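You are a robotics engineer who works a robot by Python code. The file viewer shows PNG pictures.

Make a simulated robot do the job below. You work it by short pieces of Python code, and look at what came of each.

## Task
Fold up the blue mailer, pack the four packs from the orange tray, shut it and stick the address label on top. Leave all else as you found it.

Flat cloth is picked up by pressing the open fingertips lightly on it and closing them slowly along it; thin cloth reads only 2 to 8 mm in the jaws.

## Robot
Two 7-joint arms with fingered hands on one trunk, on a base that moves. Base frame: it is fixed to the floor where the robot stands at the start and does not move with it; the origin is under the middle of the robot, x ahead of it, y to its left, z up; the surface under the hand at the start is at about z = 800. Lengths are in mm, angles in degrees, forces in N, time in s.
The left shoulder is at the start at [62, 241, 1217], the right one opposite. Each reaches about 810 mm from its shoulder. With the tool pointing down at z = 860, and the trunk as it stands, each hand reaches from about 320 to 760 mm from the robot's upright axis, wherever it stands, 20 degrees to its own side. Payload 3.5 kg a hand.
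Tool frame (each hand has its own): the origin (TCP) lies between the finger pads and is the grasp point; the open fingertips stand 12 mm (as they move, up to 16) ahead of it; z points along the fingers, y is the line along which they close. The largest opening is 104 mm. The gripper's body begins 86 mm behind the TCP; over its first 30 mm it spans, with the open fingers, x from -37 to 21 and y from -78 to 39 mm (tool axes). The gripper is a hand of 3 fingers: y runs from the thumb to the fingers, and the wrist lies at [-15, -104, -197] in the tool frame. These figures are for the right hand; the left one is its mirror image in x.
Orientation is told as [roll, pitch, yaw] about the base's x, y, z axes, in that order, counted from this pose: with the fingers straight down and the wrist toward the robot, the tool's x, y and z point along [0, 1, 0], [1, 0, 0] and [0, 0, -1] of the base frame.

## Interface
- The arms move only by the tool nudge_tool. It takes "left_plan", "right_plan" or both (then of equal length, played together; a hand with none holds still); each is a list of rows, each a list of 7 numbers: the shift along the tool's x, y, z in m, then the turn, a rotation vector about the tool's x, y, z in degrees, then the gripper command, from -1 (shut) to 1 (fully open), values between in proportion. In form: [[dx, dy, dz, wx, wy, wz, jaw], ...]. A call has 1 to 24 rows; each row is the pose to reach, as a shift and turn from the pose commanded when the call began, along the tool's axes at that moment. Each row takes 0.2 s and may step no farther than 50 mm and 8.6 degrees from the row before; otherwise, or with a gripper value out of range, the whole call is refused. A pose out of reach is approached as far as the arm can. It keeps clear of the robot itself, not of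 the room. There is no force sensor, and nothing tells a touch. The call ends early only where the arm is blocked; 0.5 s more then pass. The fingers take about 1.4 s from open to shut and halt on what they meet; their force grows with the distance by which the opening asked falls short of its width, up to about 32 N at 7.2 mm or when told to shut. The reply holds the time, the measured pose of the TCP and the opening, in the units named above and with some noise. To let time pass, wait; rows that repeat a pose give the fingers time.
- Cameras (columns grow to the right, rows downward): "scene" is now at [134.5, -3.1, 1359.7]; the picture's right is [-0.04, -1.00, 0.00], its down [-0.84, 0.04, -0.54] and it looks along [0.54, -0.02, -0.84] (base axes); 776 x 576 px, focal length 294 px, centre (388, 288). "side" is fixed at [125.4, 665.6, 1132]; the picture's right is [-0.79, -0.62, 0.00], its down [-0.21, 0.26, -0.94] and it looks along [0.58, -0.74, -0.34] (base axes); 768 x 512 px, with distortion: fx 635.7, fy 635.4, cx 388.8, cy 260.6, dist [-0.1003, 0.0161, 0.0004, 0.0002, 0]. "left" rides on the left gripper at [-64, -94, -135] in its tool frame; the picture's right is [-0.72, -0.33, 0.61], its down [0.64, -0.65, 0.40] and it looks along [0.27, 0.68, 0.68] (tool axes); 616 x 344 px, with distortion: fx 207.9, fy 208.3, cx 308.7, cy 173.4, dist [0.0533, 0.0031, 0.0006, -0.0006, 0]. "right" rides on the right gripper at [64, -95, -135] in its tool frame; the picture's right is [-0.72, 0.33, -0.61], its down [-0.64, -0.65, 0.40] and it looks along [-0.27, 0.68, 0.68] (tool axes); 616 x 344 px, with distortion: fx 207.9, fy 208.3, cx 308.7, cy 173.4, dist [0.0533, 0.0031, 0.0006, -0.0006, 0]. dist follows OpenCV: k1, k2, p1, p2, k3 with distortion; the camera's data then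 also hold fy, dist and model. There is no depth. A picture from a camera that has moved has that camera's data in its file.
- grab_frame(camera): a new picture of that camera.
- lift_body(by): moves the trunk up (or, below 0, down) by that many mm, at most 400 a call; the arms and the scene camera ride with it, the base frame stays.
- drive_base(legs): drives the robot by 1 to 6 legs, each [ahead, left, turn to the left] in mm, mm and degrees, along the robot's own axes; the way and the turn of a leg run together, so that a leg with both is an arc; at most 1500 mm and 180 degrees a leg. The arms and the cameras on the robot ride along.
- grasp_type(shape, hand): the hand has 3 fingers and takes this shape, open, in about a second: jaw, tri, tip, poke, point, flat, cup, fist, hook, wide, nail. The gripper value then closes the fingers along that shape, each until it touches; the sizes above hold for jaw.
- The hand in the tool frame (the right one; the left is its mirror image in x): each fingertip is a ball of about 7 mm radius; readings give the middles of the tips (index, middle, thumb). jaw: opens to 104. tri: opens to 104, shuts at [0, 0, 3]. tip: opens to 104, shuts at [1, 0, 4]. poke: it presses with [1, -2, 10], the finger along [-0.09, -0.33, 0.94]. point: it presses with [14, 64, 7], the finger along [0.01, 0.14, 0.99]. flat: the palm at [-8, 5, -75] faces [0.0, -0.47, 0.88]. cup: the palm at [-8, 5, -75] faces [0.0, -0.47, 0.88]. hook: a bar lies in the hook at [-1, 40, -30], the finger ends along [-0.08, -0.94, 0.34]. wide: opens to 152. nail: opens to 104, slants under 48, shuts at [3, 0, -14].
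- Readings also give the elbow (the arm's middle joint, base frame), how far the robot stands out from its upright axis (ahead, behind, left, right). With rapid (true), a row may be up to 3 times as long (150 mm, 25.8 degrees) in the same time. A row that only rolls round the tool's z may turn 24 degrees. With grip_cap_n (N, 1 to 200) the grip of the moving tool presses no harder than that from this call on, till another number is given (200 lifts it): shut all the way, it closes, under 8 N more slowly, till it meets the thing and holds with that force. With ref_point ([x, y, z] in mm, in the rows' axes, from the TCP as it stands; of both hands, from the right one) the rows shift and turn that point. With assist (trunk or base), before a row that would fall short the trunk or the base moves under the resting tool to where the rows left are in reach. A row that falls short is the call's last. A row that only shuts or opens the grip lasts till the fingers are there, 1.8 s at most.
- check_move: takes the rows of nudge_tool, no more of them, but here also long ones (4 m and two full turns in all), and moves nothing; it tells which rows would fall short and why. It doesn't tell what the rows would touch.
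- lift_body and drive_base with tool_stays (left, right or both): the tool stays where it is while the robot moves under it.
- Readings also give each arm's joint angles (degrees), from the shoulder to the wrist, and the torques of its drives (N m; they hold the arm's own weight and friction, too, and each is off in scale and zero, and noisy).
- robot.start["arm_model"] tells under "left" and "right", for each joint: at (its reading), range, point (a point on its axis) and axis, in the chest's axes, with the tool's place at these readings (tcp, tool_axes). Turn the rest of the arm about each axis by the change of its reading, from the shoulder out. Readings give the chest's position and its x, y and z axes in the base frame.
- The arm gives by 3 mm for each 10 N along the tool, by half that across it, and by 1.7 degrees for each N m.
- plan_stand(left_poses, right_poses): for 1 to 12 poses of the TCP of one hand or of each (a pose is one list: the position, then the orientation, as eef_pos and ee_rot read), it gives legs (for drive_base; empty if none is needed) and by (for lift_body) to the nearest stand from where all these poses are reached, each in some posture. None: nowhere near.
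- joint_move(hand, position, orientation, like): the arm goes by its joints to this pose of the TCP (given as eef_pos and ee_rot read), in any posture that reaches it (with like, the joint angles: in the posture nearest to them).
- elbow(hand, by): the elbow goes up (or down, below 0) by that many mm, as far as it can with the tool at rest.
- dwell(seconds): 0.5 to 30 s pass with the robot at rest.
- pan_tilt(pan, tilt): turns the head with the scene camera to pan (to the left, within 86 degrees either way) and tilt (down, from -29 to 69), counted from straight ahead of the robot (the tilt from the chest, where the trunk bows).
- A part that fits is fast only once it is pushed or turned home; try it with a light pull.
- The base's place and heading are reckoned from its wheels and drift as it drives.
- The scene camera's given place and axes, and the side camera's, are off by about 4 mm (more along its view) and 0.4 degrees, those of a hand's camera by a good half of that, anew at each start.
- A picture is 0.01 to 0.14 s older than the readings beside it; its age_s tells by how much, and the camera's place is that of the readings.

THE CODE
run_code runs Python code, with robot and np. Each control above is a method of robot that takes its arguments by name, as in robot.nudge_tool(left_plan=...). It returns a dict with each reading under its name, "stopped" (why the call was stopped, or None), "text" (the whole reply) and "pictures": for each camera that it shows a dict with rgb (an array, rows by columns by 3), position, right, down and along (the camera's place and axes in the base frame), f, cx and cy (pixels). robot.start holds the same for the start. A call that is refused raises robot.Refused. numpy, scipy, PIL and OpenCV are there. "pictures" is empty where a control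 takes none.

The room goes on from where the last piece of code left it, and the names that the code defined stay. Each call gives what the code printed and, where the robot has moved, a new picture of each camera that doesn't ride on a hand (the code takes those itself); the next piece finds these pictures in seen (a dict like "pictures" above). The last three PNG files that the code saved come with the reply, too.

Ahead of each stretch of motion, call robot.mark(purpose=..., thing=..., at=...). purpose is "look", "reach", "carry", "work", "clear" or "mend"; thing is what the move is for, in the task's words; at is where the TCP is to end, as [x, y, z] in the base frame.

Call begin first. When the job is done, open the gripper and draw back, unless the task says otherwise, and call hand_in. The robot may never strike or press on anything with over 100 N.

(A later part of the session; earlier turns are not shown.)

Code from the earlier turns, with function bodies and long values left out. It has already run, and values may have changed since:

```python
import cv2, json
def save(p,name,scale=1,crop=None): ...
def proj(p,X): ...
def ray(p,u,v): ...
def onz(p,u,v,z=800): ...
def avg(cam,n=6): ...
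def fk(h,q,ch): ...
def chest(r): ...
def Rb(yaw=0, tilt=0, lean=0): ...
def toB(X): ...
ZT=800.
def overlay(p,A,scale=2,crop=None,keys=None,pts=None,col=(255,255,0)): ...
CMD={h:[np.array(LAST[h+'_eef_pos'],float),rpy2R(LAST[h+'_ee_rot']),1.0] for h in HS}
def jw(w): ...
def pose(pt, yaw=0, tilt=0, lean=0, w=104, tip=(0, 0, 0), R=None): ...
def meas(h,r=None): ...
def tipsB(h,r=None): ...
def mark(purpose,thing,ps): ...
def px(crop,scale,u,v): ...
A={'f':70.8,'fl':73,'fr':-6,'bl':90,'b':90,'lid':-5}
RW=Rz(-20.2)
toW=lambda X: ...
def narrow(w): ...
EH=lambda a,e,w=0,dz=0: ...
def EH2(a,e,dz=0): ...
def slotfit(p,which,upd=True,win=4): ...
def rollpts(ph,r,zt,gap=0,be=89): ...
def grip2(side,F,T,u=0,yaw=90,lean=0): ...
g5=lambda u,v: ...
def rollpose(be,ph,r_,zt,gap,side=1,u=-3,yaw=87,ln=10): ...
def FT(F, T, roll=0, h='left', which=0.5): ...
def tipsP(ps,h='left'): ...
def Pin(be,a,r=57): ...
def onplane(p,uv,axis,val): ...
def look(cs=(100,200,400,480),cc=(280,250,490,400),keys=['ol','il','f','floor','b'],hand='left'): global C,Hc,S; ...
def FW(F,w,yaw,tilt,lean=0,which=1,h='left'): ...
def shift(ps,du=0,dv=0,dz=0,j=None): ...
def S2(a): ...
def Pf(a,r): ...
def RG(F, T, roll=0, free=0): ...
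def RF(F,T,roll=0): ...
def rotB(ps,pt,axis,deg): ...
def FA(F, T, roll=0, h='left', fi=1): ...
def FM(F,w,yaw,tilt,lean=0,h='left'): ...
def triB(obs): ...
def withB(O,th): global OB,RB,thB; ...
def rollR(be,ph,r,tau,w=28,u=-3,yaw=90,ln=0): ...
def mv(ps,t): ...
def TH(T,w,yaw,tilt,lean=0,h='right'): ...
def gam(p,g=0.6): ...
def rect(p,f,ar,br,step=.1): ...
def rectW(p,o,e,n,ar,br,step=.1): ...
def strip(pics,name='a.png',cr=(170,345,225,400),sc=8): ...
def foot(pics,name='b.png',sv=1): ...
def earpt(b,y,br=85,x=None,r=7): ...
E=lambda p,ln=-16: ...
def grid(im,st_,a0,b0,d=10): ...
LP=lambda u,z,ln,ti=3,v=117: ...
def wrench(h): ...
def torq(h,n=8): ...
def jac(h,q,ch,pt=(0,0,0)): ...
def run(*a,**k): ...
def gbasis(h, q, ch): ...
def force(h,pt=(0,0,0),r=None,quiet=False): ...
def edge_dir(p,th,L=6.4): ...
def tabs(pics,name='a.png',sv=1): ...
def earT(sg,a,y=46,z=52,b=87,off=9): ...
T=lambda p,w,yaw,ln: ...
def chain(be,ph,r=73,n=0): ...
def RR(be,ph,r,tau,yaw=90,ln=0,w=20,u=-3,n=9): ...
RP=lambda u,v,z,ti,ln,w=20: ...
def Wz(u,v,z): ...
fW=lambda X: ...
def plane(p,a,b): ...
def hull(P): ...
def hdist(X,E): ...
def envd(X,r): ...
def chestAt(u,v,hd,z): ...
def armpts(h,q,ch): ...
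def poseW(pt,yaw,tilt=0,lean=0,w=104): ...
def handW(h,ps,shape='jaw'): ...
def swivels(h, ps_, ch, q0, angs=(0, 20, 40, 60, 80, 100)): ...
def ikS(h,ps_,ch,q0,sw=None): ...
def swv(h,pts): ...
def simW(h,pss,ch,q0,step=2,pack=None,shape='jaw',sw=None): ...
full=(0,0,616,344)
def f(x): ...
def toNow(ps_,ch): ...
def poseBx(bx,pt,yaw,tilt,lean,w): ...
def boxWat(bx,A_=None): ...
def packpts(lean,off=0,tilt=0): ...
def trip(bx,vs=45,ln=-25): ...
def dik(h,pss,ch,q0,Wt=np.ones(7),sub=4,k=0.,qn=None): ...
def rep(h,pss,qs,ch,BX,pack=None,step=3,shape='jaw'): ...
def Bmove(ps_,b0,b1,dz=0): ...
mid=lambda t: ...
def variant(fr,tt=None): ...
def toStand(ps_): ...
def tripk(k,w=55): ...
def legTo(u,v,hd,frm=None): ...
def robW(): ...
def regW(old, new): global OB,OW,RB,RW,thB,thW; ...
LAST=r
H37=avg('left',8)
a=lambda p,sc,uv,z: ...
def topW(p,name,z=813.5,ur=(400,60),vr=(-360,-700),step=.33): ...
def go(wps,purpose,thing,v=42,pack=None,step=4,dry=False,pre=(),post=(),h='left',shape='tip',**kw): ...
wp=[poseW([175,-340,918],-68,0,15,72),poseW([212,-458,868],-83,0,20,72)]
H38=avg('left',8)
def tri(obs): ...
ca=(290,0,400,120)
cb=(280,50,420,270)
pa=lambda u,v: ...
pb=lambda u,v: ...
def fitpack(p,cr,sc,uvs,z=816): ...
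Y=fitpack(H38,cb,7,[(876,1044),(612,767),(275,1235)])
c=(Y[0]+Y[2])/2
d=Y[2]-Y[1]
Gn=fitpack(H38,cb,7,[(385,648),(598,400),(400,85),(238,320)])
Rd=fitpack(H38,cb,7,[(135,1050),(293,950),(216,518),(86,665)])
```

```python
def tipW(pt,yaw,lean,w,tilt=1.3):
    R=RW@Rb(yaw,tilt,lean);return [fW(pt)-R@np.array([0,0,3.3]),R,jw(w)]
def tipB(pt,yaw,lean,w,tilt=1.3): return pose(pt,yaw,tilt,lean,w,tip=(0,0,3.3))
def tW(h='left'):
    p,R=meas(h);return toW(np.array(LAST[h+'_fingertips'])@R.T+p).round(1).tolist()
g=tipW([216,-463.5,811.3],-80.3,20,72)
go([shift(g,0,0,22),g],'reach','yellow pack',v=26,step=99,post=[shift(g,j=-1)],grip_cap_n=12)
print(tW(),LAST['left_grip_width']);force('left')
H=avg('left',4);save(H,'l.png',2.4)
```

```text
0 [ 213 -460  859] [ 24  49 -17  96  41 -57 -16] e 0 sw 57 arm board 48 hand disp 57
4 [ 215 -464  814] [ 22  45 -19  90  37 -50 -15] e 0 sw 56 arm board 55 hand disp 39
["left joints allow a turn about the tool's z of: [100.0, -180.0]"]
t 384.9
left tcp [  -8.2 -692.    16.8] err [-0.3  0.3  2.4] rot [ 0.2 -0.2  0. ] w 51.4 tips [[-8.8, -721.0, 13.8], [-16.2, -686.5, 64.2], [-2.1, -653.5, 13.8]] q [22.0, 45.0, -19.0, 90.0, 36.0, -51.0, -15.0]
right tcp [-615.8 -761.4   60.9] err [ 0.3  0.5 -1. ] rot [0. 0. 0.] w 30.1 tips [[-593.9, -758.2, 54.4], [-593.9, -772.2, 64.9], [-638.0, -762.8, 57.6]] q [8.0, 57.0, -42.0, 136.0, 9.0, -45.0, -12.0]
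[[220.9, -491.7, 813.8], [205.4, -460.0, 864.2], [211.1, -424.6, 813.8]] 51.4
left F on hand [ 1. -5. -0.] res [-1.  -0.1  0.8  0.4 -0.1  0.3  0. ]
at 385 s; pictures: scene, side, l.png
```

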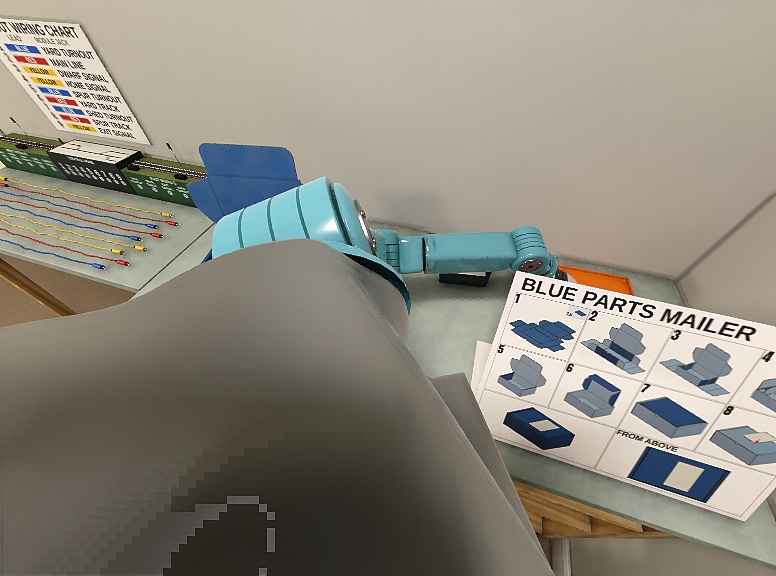

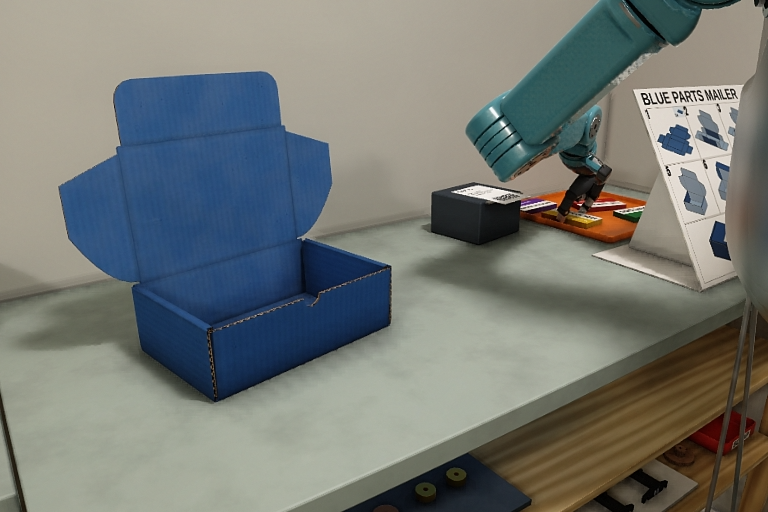

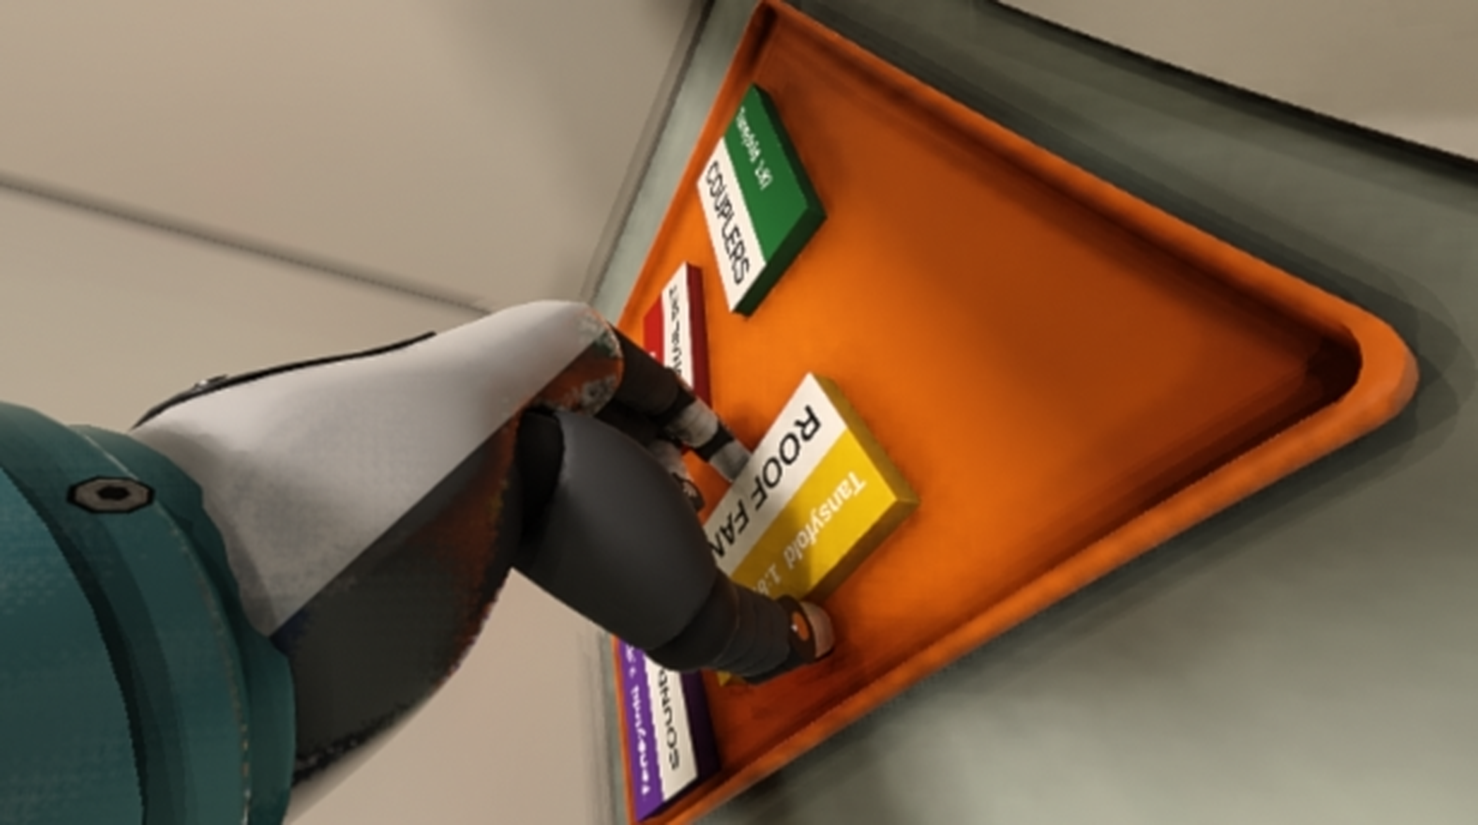

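```python
def held(ln,dy=0,dx=0): 
    R=Rb(0,1.3,ln);P=np.array([[a,b+dx,c] for a in(-27.5,27.5) for b in np.linspace(-50,50,5) for c in(-8,3)]);return P@R+[0,dy,3.3]
pk=held(20,-5)
g0=CMD['left']
wp=[shift(g0,0,0,30),tipW([200,-440,885],-80,20,0),tipW([160,-310,915],-78,20,0),tipW([110,-60,912],-78,20,0),tipB((2,-70,108),-90,20,0),tipB((5,-46,100),-90,20,0)]
go(wp,'carry','yellow pack',pack=pk,step=2,dry=True);
```

```text
0 [ 215 -464  836] [ 23  46 -18  93  38 -53 -14] e 0 sw 56 arm board 49 hand disp 46
2 [ 193 -425  896] [ 14  56 -10 109  41 -61  -7] e 0 sw 62 arm board 44 hand disp 47
4 [ 168 -344  916] [-19  64  17 124  46 -55  -2] e 0 sw 75 arm board 68 hand disp 25
6 [ 147 -263  918] [-42  51  43 131  53 -55 -16] e 0 sw 73 arm board 129 hand disp 27
8 [ 131 -181  917] [-57  38  57 132  68 -50 -36] e 0 sw 78 arm box 169 hand disp 26
10 [116 -99 916] [-64  26  65 127  86 -49 -59] e 4 sw 82 arm box 136 hand disp 94
12 [101 -17 915] [-64  18  72 118 100 -58 -80] e 2 sw 81 arm box 111 hand box 53
14 [ 85  66 914] [-64  14  78 105 108 -67 -96] e 1 sw 80 arm box 106 hand box 23
16 [ 72 147 910] [ -64   16   82   87  113  -76 -109] e 1 sw 79 arm box 101 hand box 32
17 [ 70 166 903] [ -64   18   82   81  114  -78 -113] e 0 sw 79 arm box 98 hand box 29
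left 18 ['every row is in reach']
at 385 s; pictures: scene, side
```

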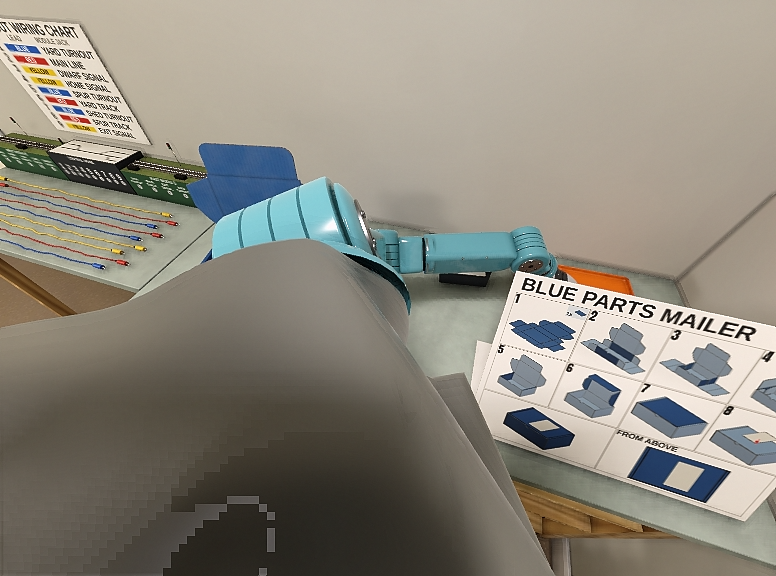

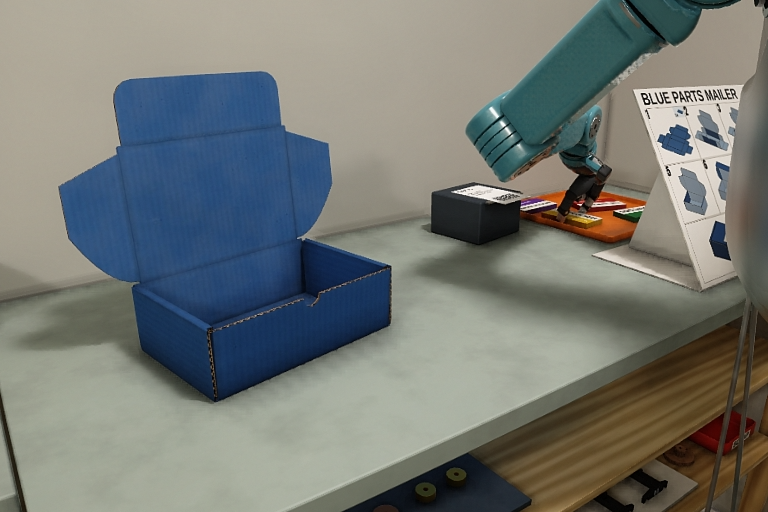

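```python
go([shift(g0,0,0,22),tipW([210,-455,860],-80,20,0)],'carry','yellow pack',pack=pk,step=99,v=28)
H=avg('left',3);save(H,'l.png',2);print(tW(),LAST['left_grip_width'])
def span(h='left'): t=np.array(LAST[h+'_fingertips']);return np.linalg.norm(t[0]-t[2])-13.5
print(span())
if span()>50:
    go(wp[1:],'carry','yellow pack',pack=pk,step=99)
    H39=avg('left',6);save(overlay(H39,A,2.4),'a.png');print(span())
```

```text
0 [ 215 -464  827] [ 22  46 -18  92  37 -52 -15] e 0 sw 56 arm board 51 hand disp 40
2 [ 209 -455  863] [ 21  49 -16  99  39 -57 -12] e 0 sw 57 arm board 44 hand disp 57
["left joints allow a turn about the tool's z of: [160.0, -210.0]"]
t 386.0
left tcp [ -13.  -682.2   62. ] err [-1.4  0.4 -1.1] rot [ 0.2 -0.3 -0.3] w 46.7 tips [[-14.6, -709.0, 58.6], [-23.8, -676.1, 118.7], [-8.0, -645.3, 58.6]] q [21.0, 49.0, -16.0, 99.0, 38.0, -57.0, -12.0]
right tcp [-615.5 -761.7   60.8] err [ 0.7  0.2 -1.1] rot [0. 0. 0.] w 30.1 tips [[-593.5, -758.5, 54.3], [-593.6, -772.4, 64.8], [-637.7, -763.1, 57.5]] q [8.0, 57.0, -42.0, 136.0, 9.0, -45.0, -12.0]
[[212.3, -481.5, 858.6], [195.5, -451.7, 918.7], [203.4, -418.1, 858.6]] 46.7
50.53975327872524
0 [ 202 -446  882] [ 20  52 -14 104  40 -60  -9] e 0 sw 59 arm board 42 hand disp 56
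16 [ 70 166 903] [ -64   18   82   81  114  -78 -113] e 0 sw 79 arm box 98 hand box 29
["left joints allow a turn about the tool's z of: [100.0, -90.0]"]
t 390.0
left tcp [  3.4 -45.8 102.5] err [-0.5  0.1 -0.6] rot [-0.1  0.1  0. ] w 46.6 tips [[3.7, -72.7, 99.2], [-8.2, -41.7, 160.0], [4.2, -9.9, 99.0]] q [-52.0, 18.0, 93.0, 80.0, 100.0, -89.0, -110.0]
right tcp [-615.6 -761.7   60.8] err [ 0.6  0.2 -1.1] rot [0. 0. 0.] w 30.1 tips [[-593.6, -758.5, 54.3], [-593.7, -772.5, 64.8], [-637.8, -763.1, 57.5]] q [8.0, 57.0, -42.0, 136.0, 9.0, -45.0, -12.0]
49.31608074370766
at 390 s; pictures: scene, side, l.png, a.png
```

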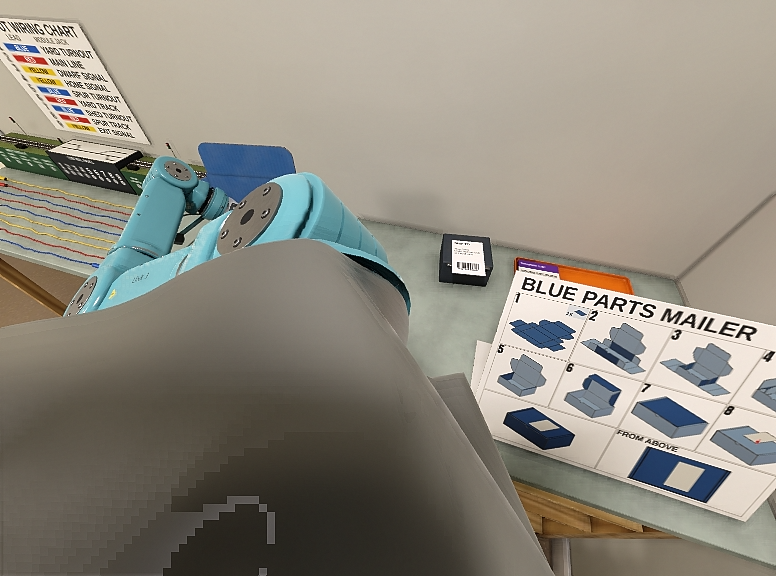

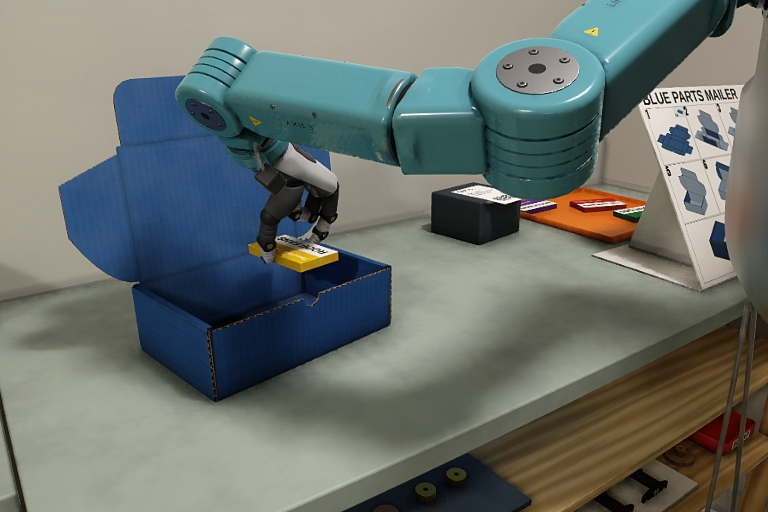

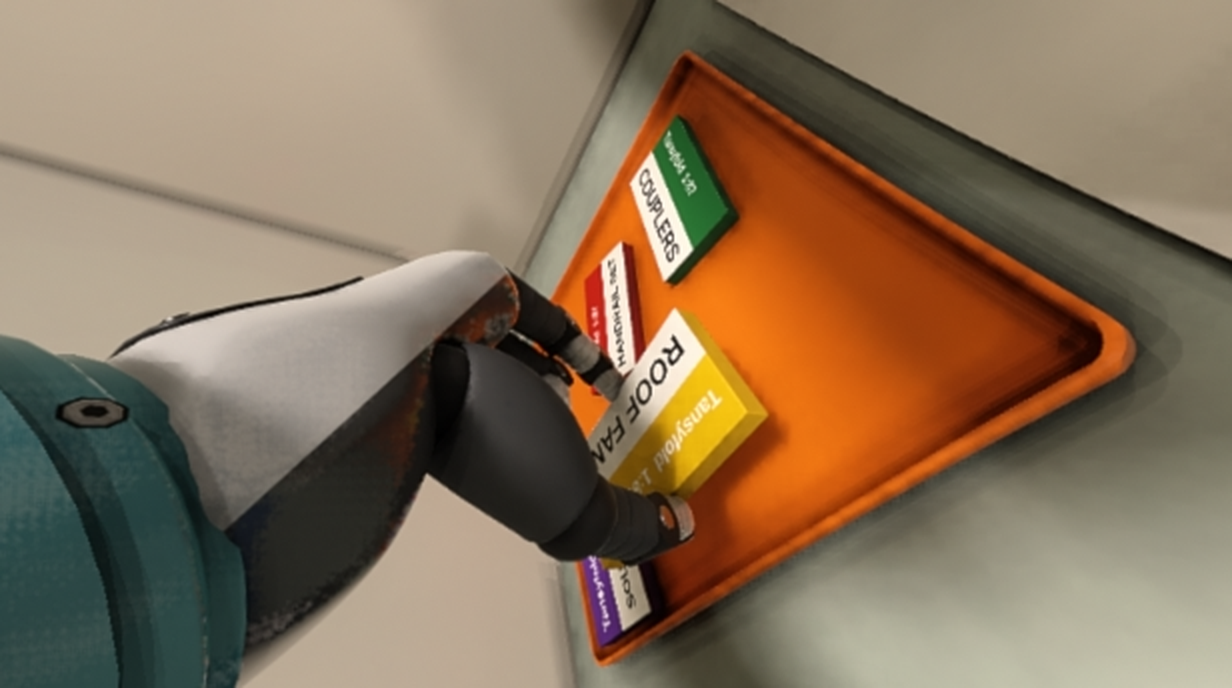

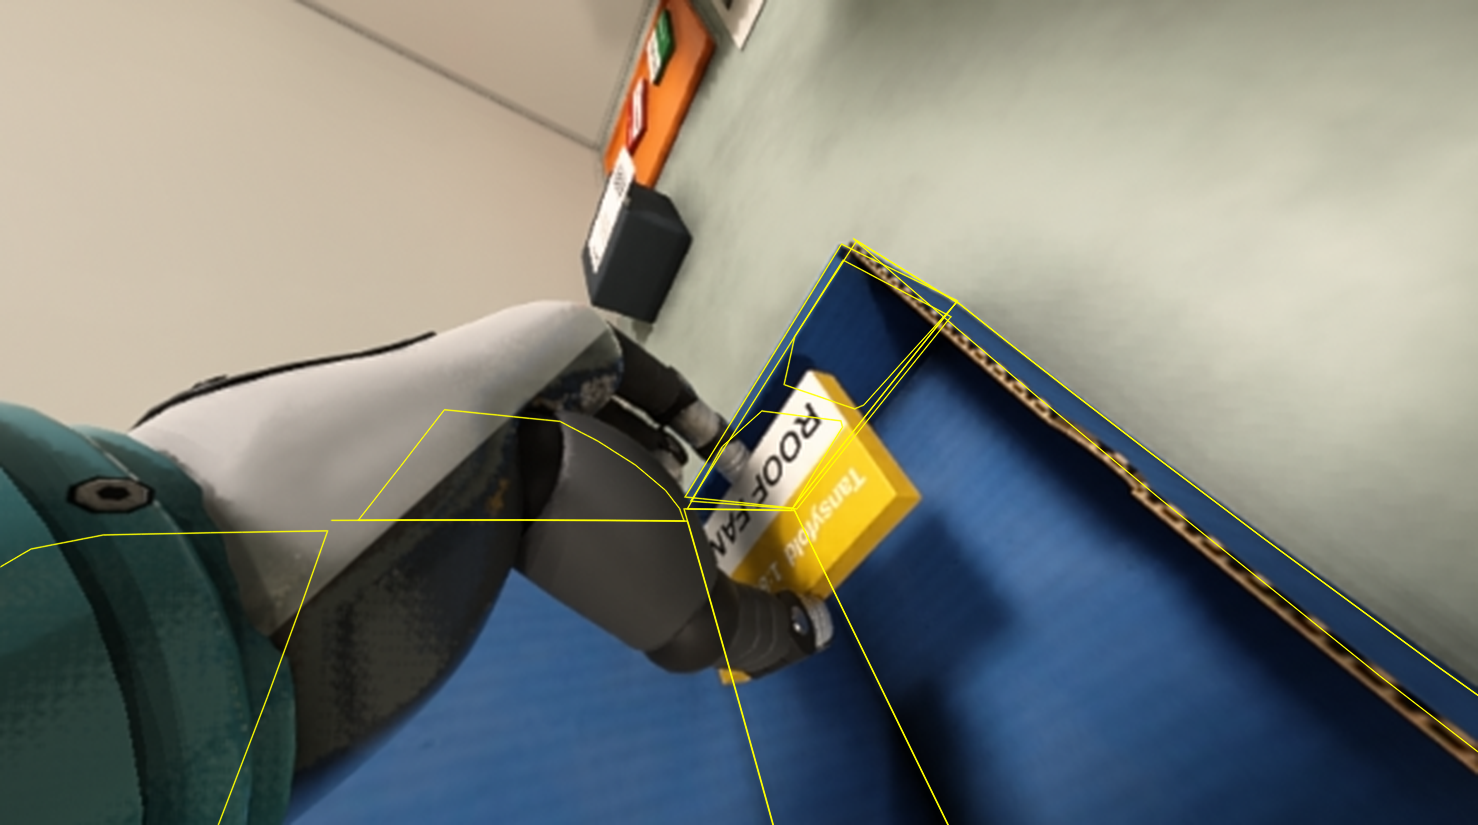

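```python
g=tipB((7,-46,14),-90,20,0)
go([shift(g,0,0,25),g],'carry','yellow pack',v=32,pack=pk,step=2,post=[shift(g,j=jw(76))])
print(tipsB('left') if False else tW());force('left');H=avg('left',3);save(H,'l.png',2)
```

```text
0 [ 71 167 889] [ -51   18   92   79  100  -89 -112] e 0 sw 61 arm box 96 hand box 27
2 [ 72 167 831] [ -46   18   87   71   96  -85 -119] e 0 sw 61 arm box 89 hand box 19
4 [ 72 167 817] [ -45   19   86   69   96  -85 -121] e 0 sw 61 arm box 79 hand box 10
["left joints allow a turn about the tool's z of: [90.0, -80.0]"]
t 392.0
left tcp [  6.1 -44.5  17.4] err [0.2 1.4 0.3] rot [-0.   0.2  0. ] w 74.1 tips [[7.3, -89.0, 14.4], [-2.0, -39.5, 64.8], [7.1, 2.6, 13.5]] q [-45.0, 19.0, 86.0, 69.0, 96.0, -85.0, -121.0]
right tcp [-615.5 -761.6   60.8] err [ 0.7  0.3 -1.1] rot [0. 0. 0.] w 30.1 tips [[-593.5, -758.4, 54.3], [-593.6, -772.4, 64.8], [-637.7, -763.0, 57.5]] q [8.0, 57.0, -42.0, 136.0, 9.0, -45.0, -12.0]
[[83.6, 125.4, 814.4], [62.7, 171.2, 864.8], [61.3, 214.3, 813.5]]
left F on hand [-1.  0. -4.] res [ 0.5  0.3  0.5  0.5 -0.5 -0.2  0. ]
at 392 s; pictures: scene, side, l.png
```

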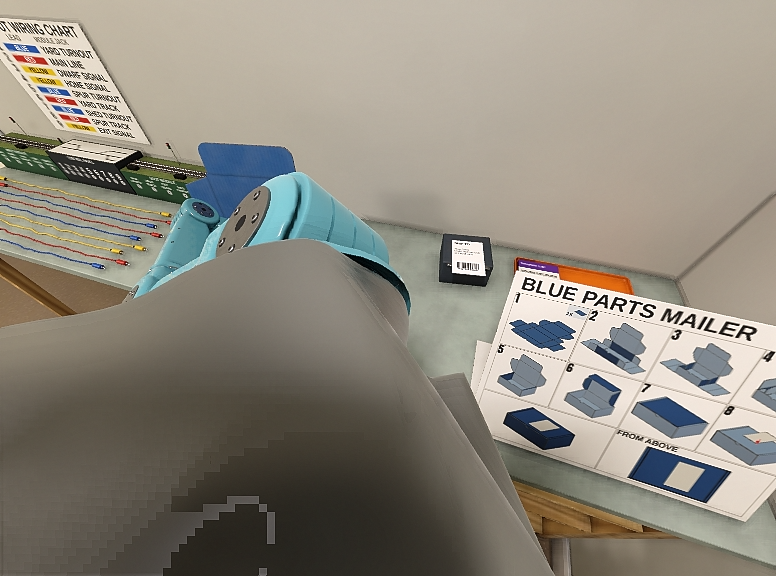

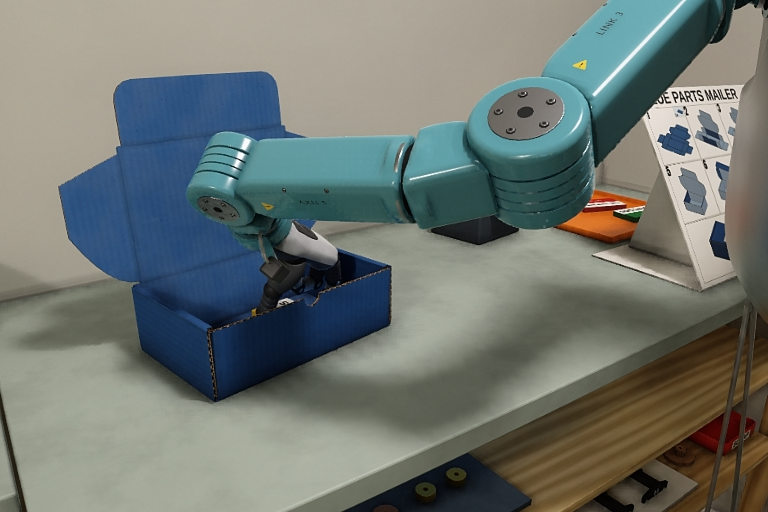

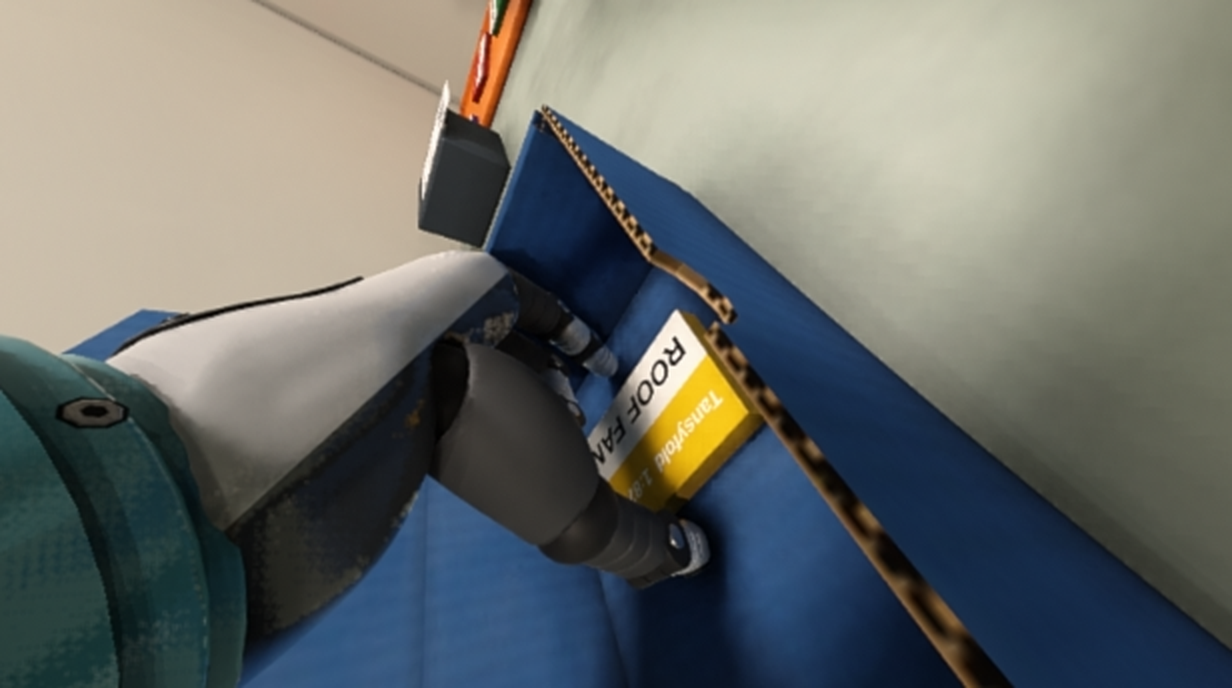

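```python
g0=CMD['left']
wp=[shift(g0,-2,0,45),tipB((2,-56,100),-88,18,76),tipW([125,-40,912],-55,5,74),tipW([215,-270,922],-15,-15,74),tipW([295,-410,890],4,-22,74),tipW([309,-444,850],4.7,-22,74)]
go(wp,'reach','purple pack',v=45,step=2,dry=True);
```

```text
0 [ 71 167 837] [ -47   18   88   72   97  -86 -118] e 0 sw 61 arm box 91 hand box 10
2 [ 70 151 905] [ -52   17   92   85   99  -88 -103] e 0 sw 61 arm box 98 hand box 17
4 [ 86  84 911] [-50  15  88 101  95 -82 -80] e 0 sw 61 arm box 96 hand box 32
6 [113  -7 914] [-47  18  80 114  85 -76 -54] e 0 sw 60 arm box 91 hand box 61
8 [140 -79 917] [-42  24  72 120  75 -73 -29] e 0 sw 57 arm box 112 hand box 94
10 [ 164 -142  921] [-35  29  63 123  63 -73  -6] e 0 sw 53 arm box 132 hand disp 38
12 [ 189 -204  924] [-25  34  53 123  51 -75  15] e 0 sw 48 arm box 113 hand disp 35
14 [ 215 -269  925] [-11  37  39 120  39 -79  35] e 0 sw 43 arm box 97 hand disp 34
16 [ 255 -340  917] [  5  38  23 110  26 -78  47] e 0 sw 37 arm disp 87 hand disp 26
18 [ 293 -405  895] [ 21  33  11  95  13 -74  57] e 0 sw 30 arm board 64 hand wall 50
20 [ 309 -443  853] [ 27  28   6  81   7 -66  59] e 0 sw 26 arm board 53 hand wall 36
left 21 ['every row is in reach']
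at 392 s; pictures: scene, side
```

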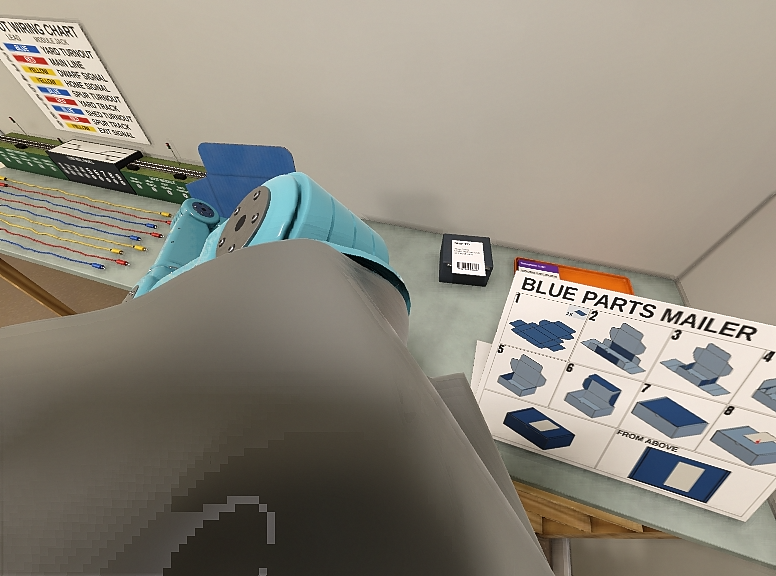

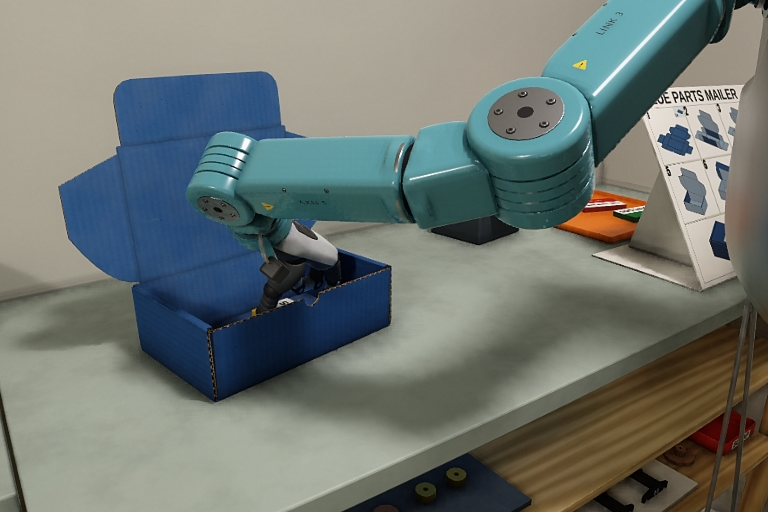

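```python
go(wp,'reach','purple pack',v=45,step=99)
print(tW(),LAST['left_fingertips'],swv('left',fk('left',np.array(LAST['left_joint angles']),chest(LAST))[2]))
H40=avg('left',8);save(H40,'l.png',2.4);topW(H40,'a.png',816,(380,260),(-380,-540),.15);
```

```text
0 [ 71 167 837] [ -47   18   88   72   97  -86 -118] e 0 sw 61 arm box 91 hand box 10
20 [ 309 -443  853] [ 27  28   6  81   7 -66  59] e 0 sw 26 arm board 53 hand wall 36
["left joints allow a turn about the tool's z of: [100.0, -80.0]"]
t 397.0
left tcp [  86.1 -693.1   52.6] err [-2.3  1.7 -0.5] rot [-0.  -0.  -0.3] w 73.3 tips [[129.4, -701.8, 49.2], [85.7, -666.7, 91.9], [41.2, -686.3, 49.2]] q [27.0, 27.0, 7.0, 82.0, 6.0, -66.0, 57.0]
right tcp [-615.5 -761.6   60.8] err [ 0.7  0.3 -1.1] rot [0. 0. 0.] w 30.1 tips [[-593.5, -758.4, 54.3], [-593.6, -772.4, 64.8], [-637.7, -763.0, 57.5]] q [8.0, 57.0, -42.0, 136.0, 9.0, -45.0, -12.0]
[[350.4, -439.7, 849.2], [299.4, -416.2, 891.9], [261.0, -446.0, 849.2]] [[0.3, 44.1, 4.6], [9.3, -3.9, -46.2], [0.1, -45.5, 2.5]] 24.569443789965764
at 397 s; pictures: scene, side, l.png, a.png
```

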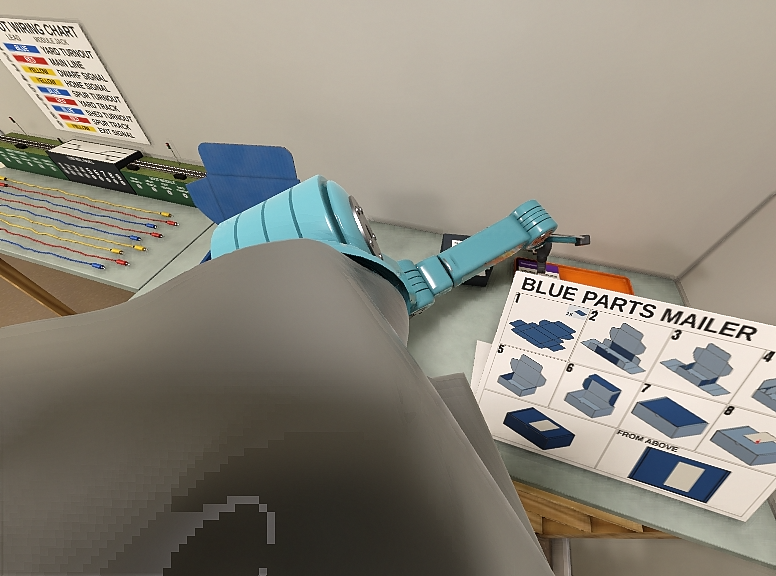

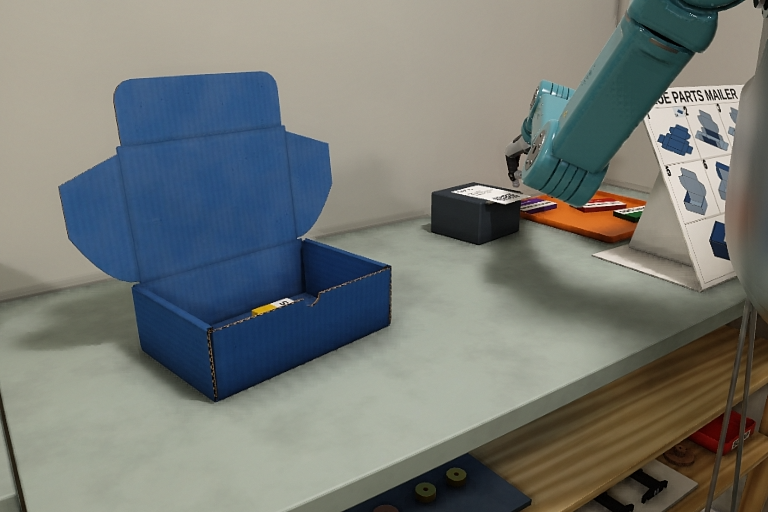

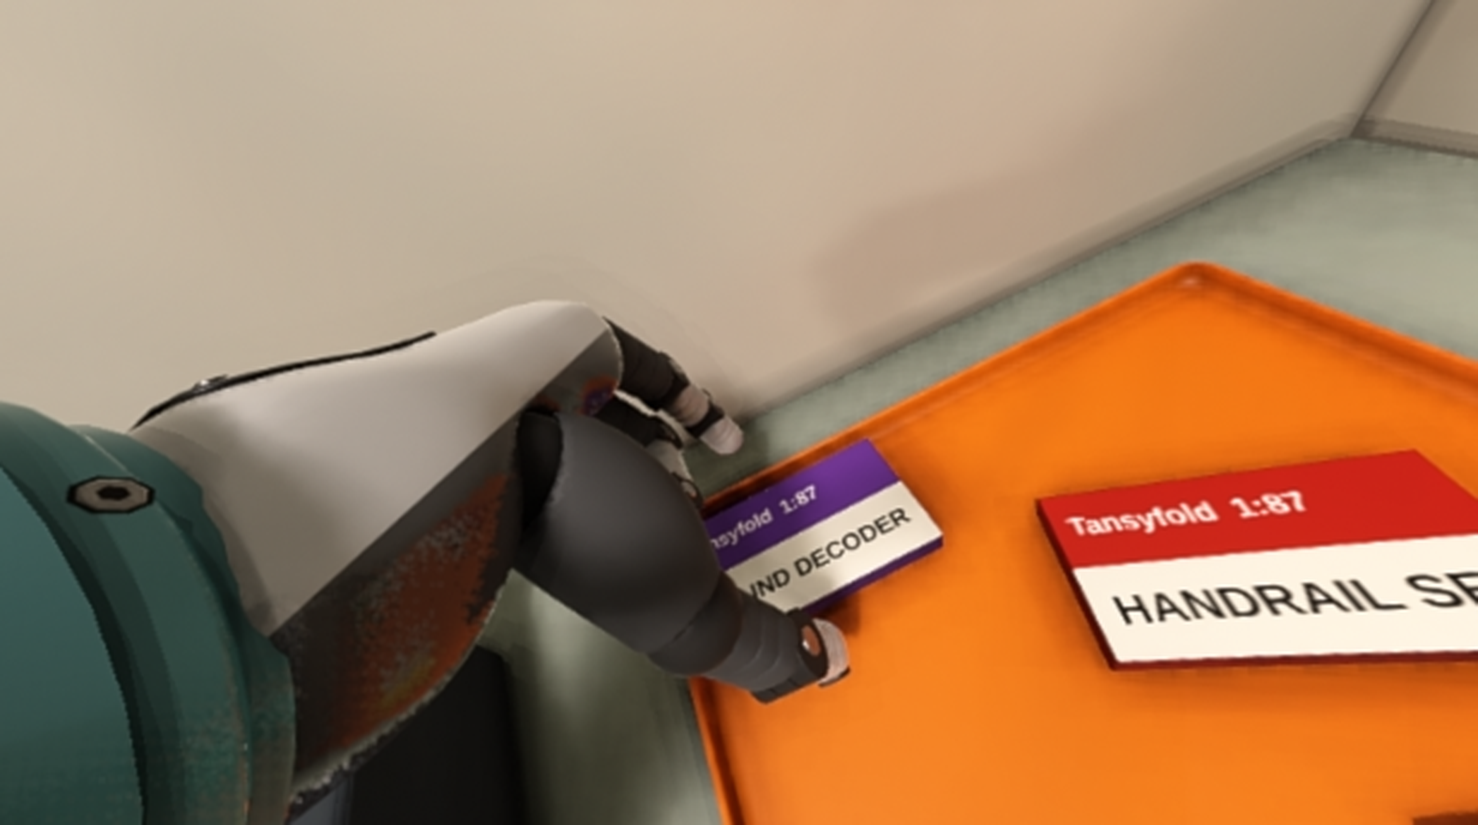

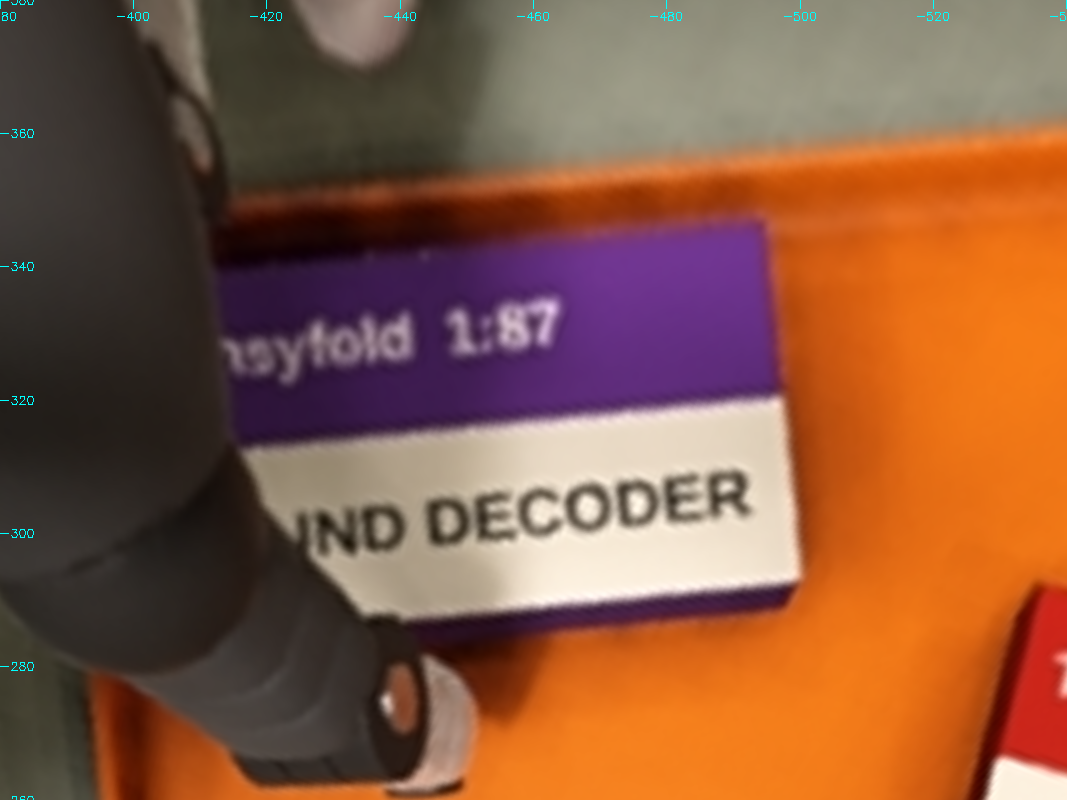

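```python
X=np.array([toB(onz(H39,*px(full,2.4,*uv),ZT+101.5)) for uv in [(893,491),(808,372)]]);print(X.round(1),X.mean(0),'tips mid v',(-72.7-9.9)/2)
p,R=meas('left');T=np.array(LAST['left_fingertips'])@R.T+p
im=overlay(H40,A,8,(280,160,370,300),keys=['x'],pts=[toB(t) for t in T]);save(im,'a.png')
print(toW(H40['position']).round())
```

```text
[[-45.4 -13.1 901.5]
 [-44.5 -66.9 901.5]] [-44.95120305 -40.00640472 901.5       ] tips mid v -41.300000000000004
[ 209. -458. 1001.]
at 397 s; pictures: a.png
```

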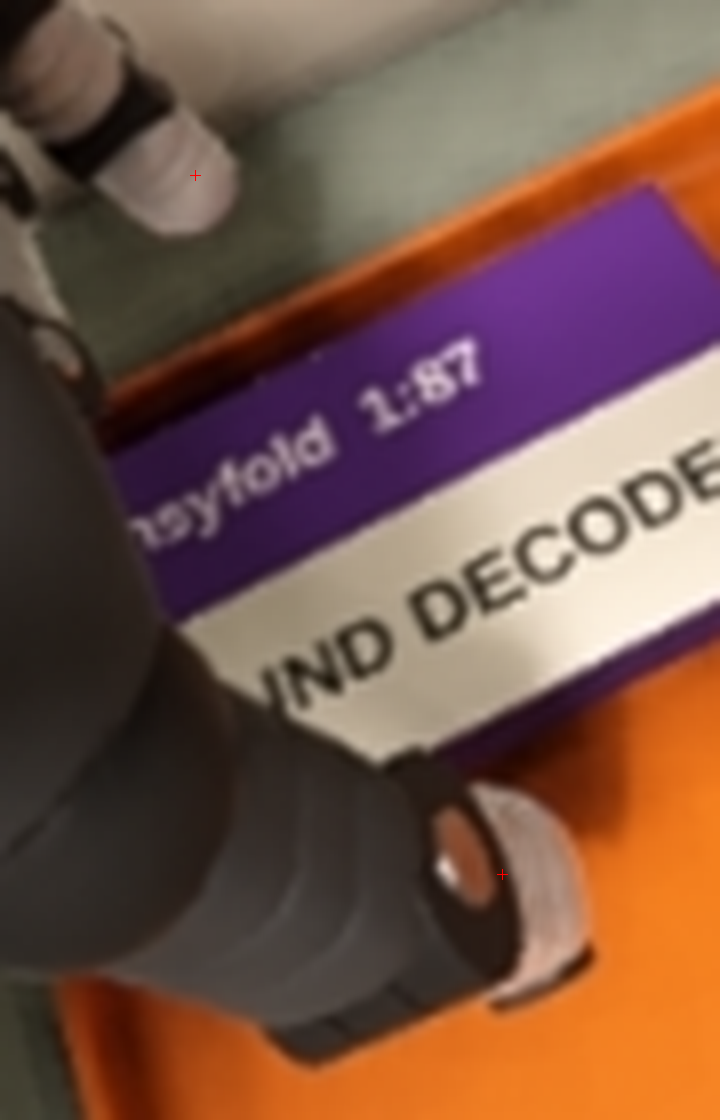

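```python
def shW(ps_,du=0,dv=0,dz=0,j=None): return [ps_[0]+RW@np.array([du,dv,dz],float),ps_[1],ps_[2] if j is None else j]
c=CMD['left']
P_=[shW(c,-1,-2,-12),shW(c,-2,-5,-24),shW(c,-2.3,-5.5,-29.5),shW(c,-6.5,-6,-32),shW(c,-12.5,-6.5,-35.5),shW(c,-18,-7,-37),shW(c,-18,-7,-37.2,j=-1)]
mark('reach','purple pack',P_);run(left=P_,grip_cap_n=10)
print(tW(),span(),LAST['left_fingertips']);force('left')
H=avg('left',4);save(H,'l.png',2.4);topW(H,'a.png',816,(380,240),(-380,-540),.2);
```

```text
["left joints allow a turn about the tool's z of: [50.0, -80.0]"]
t 400.3
left tcp [  68.3 -695.9   15.7] err [-0.9  1.4 -0.2] rot [ 0.1  0.4 -0.2] w 48.7 tips [[94.6, -701.9, 11.6], [68.7, -668.3, 58.7], [30.9, -691.7, 12.6]] q [24.0, 24.0, 7.0, 80.0, 3.0, -61.0, 59.0]
right tcp [-615.8 -761.4   60.9] err [ 0.3  0.5 -1. ] rot [0. 0. 0.] w 30.1 tips [[-593.9, -758.2, 54.4], [-593.9, -772.2, 64.9], [-638.0, -762.8, 57.6]] q [8.0, 57.0, -42.0, 136.0, 9.0, -45.0, -12.0]
[[316.6, -448.1, 811.6], [283.3, -421.9, 858.7], [252.4, -453.7, 812.6]] 51.033557162146266 [[0.2, 26.9, 4.8], [9.1, -3.5, -50.1], [-1.0, -37.6, 3.1]]
left F on hand [ 1. -6. -1.] res [-1.2  0.2 -0.   0.8  0.   0.5 -0. ]
at 400 s; pictures: scene, side, l.png, a.png
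```

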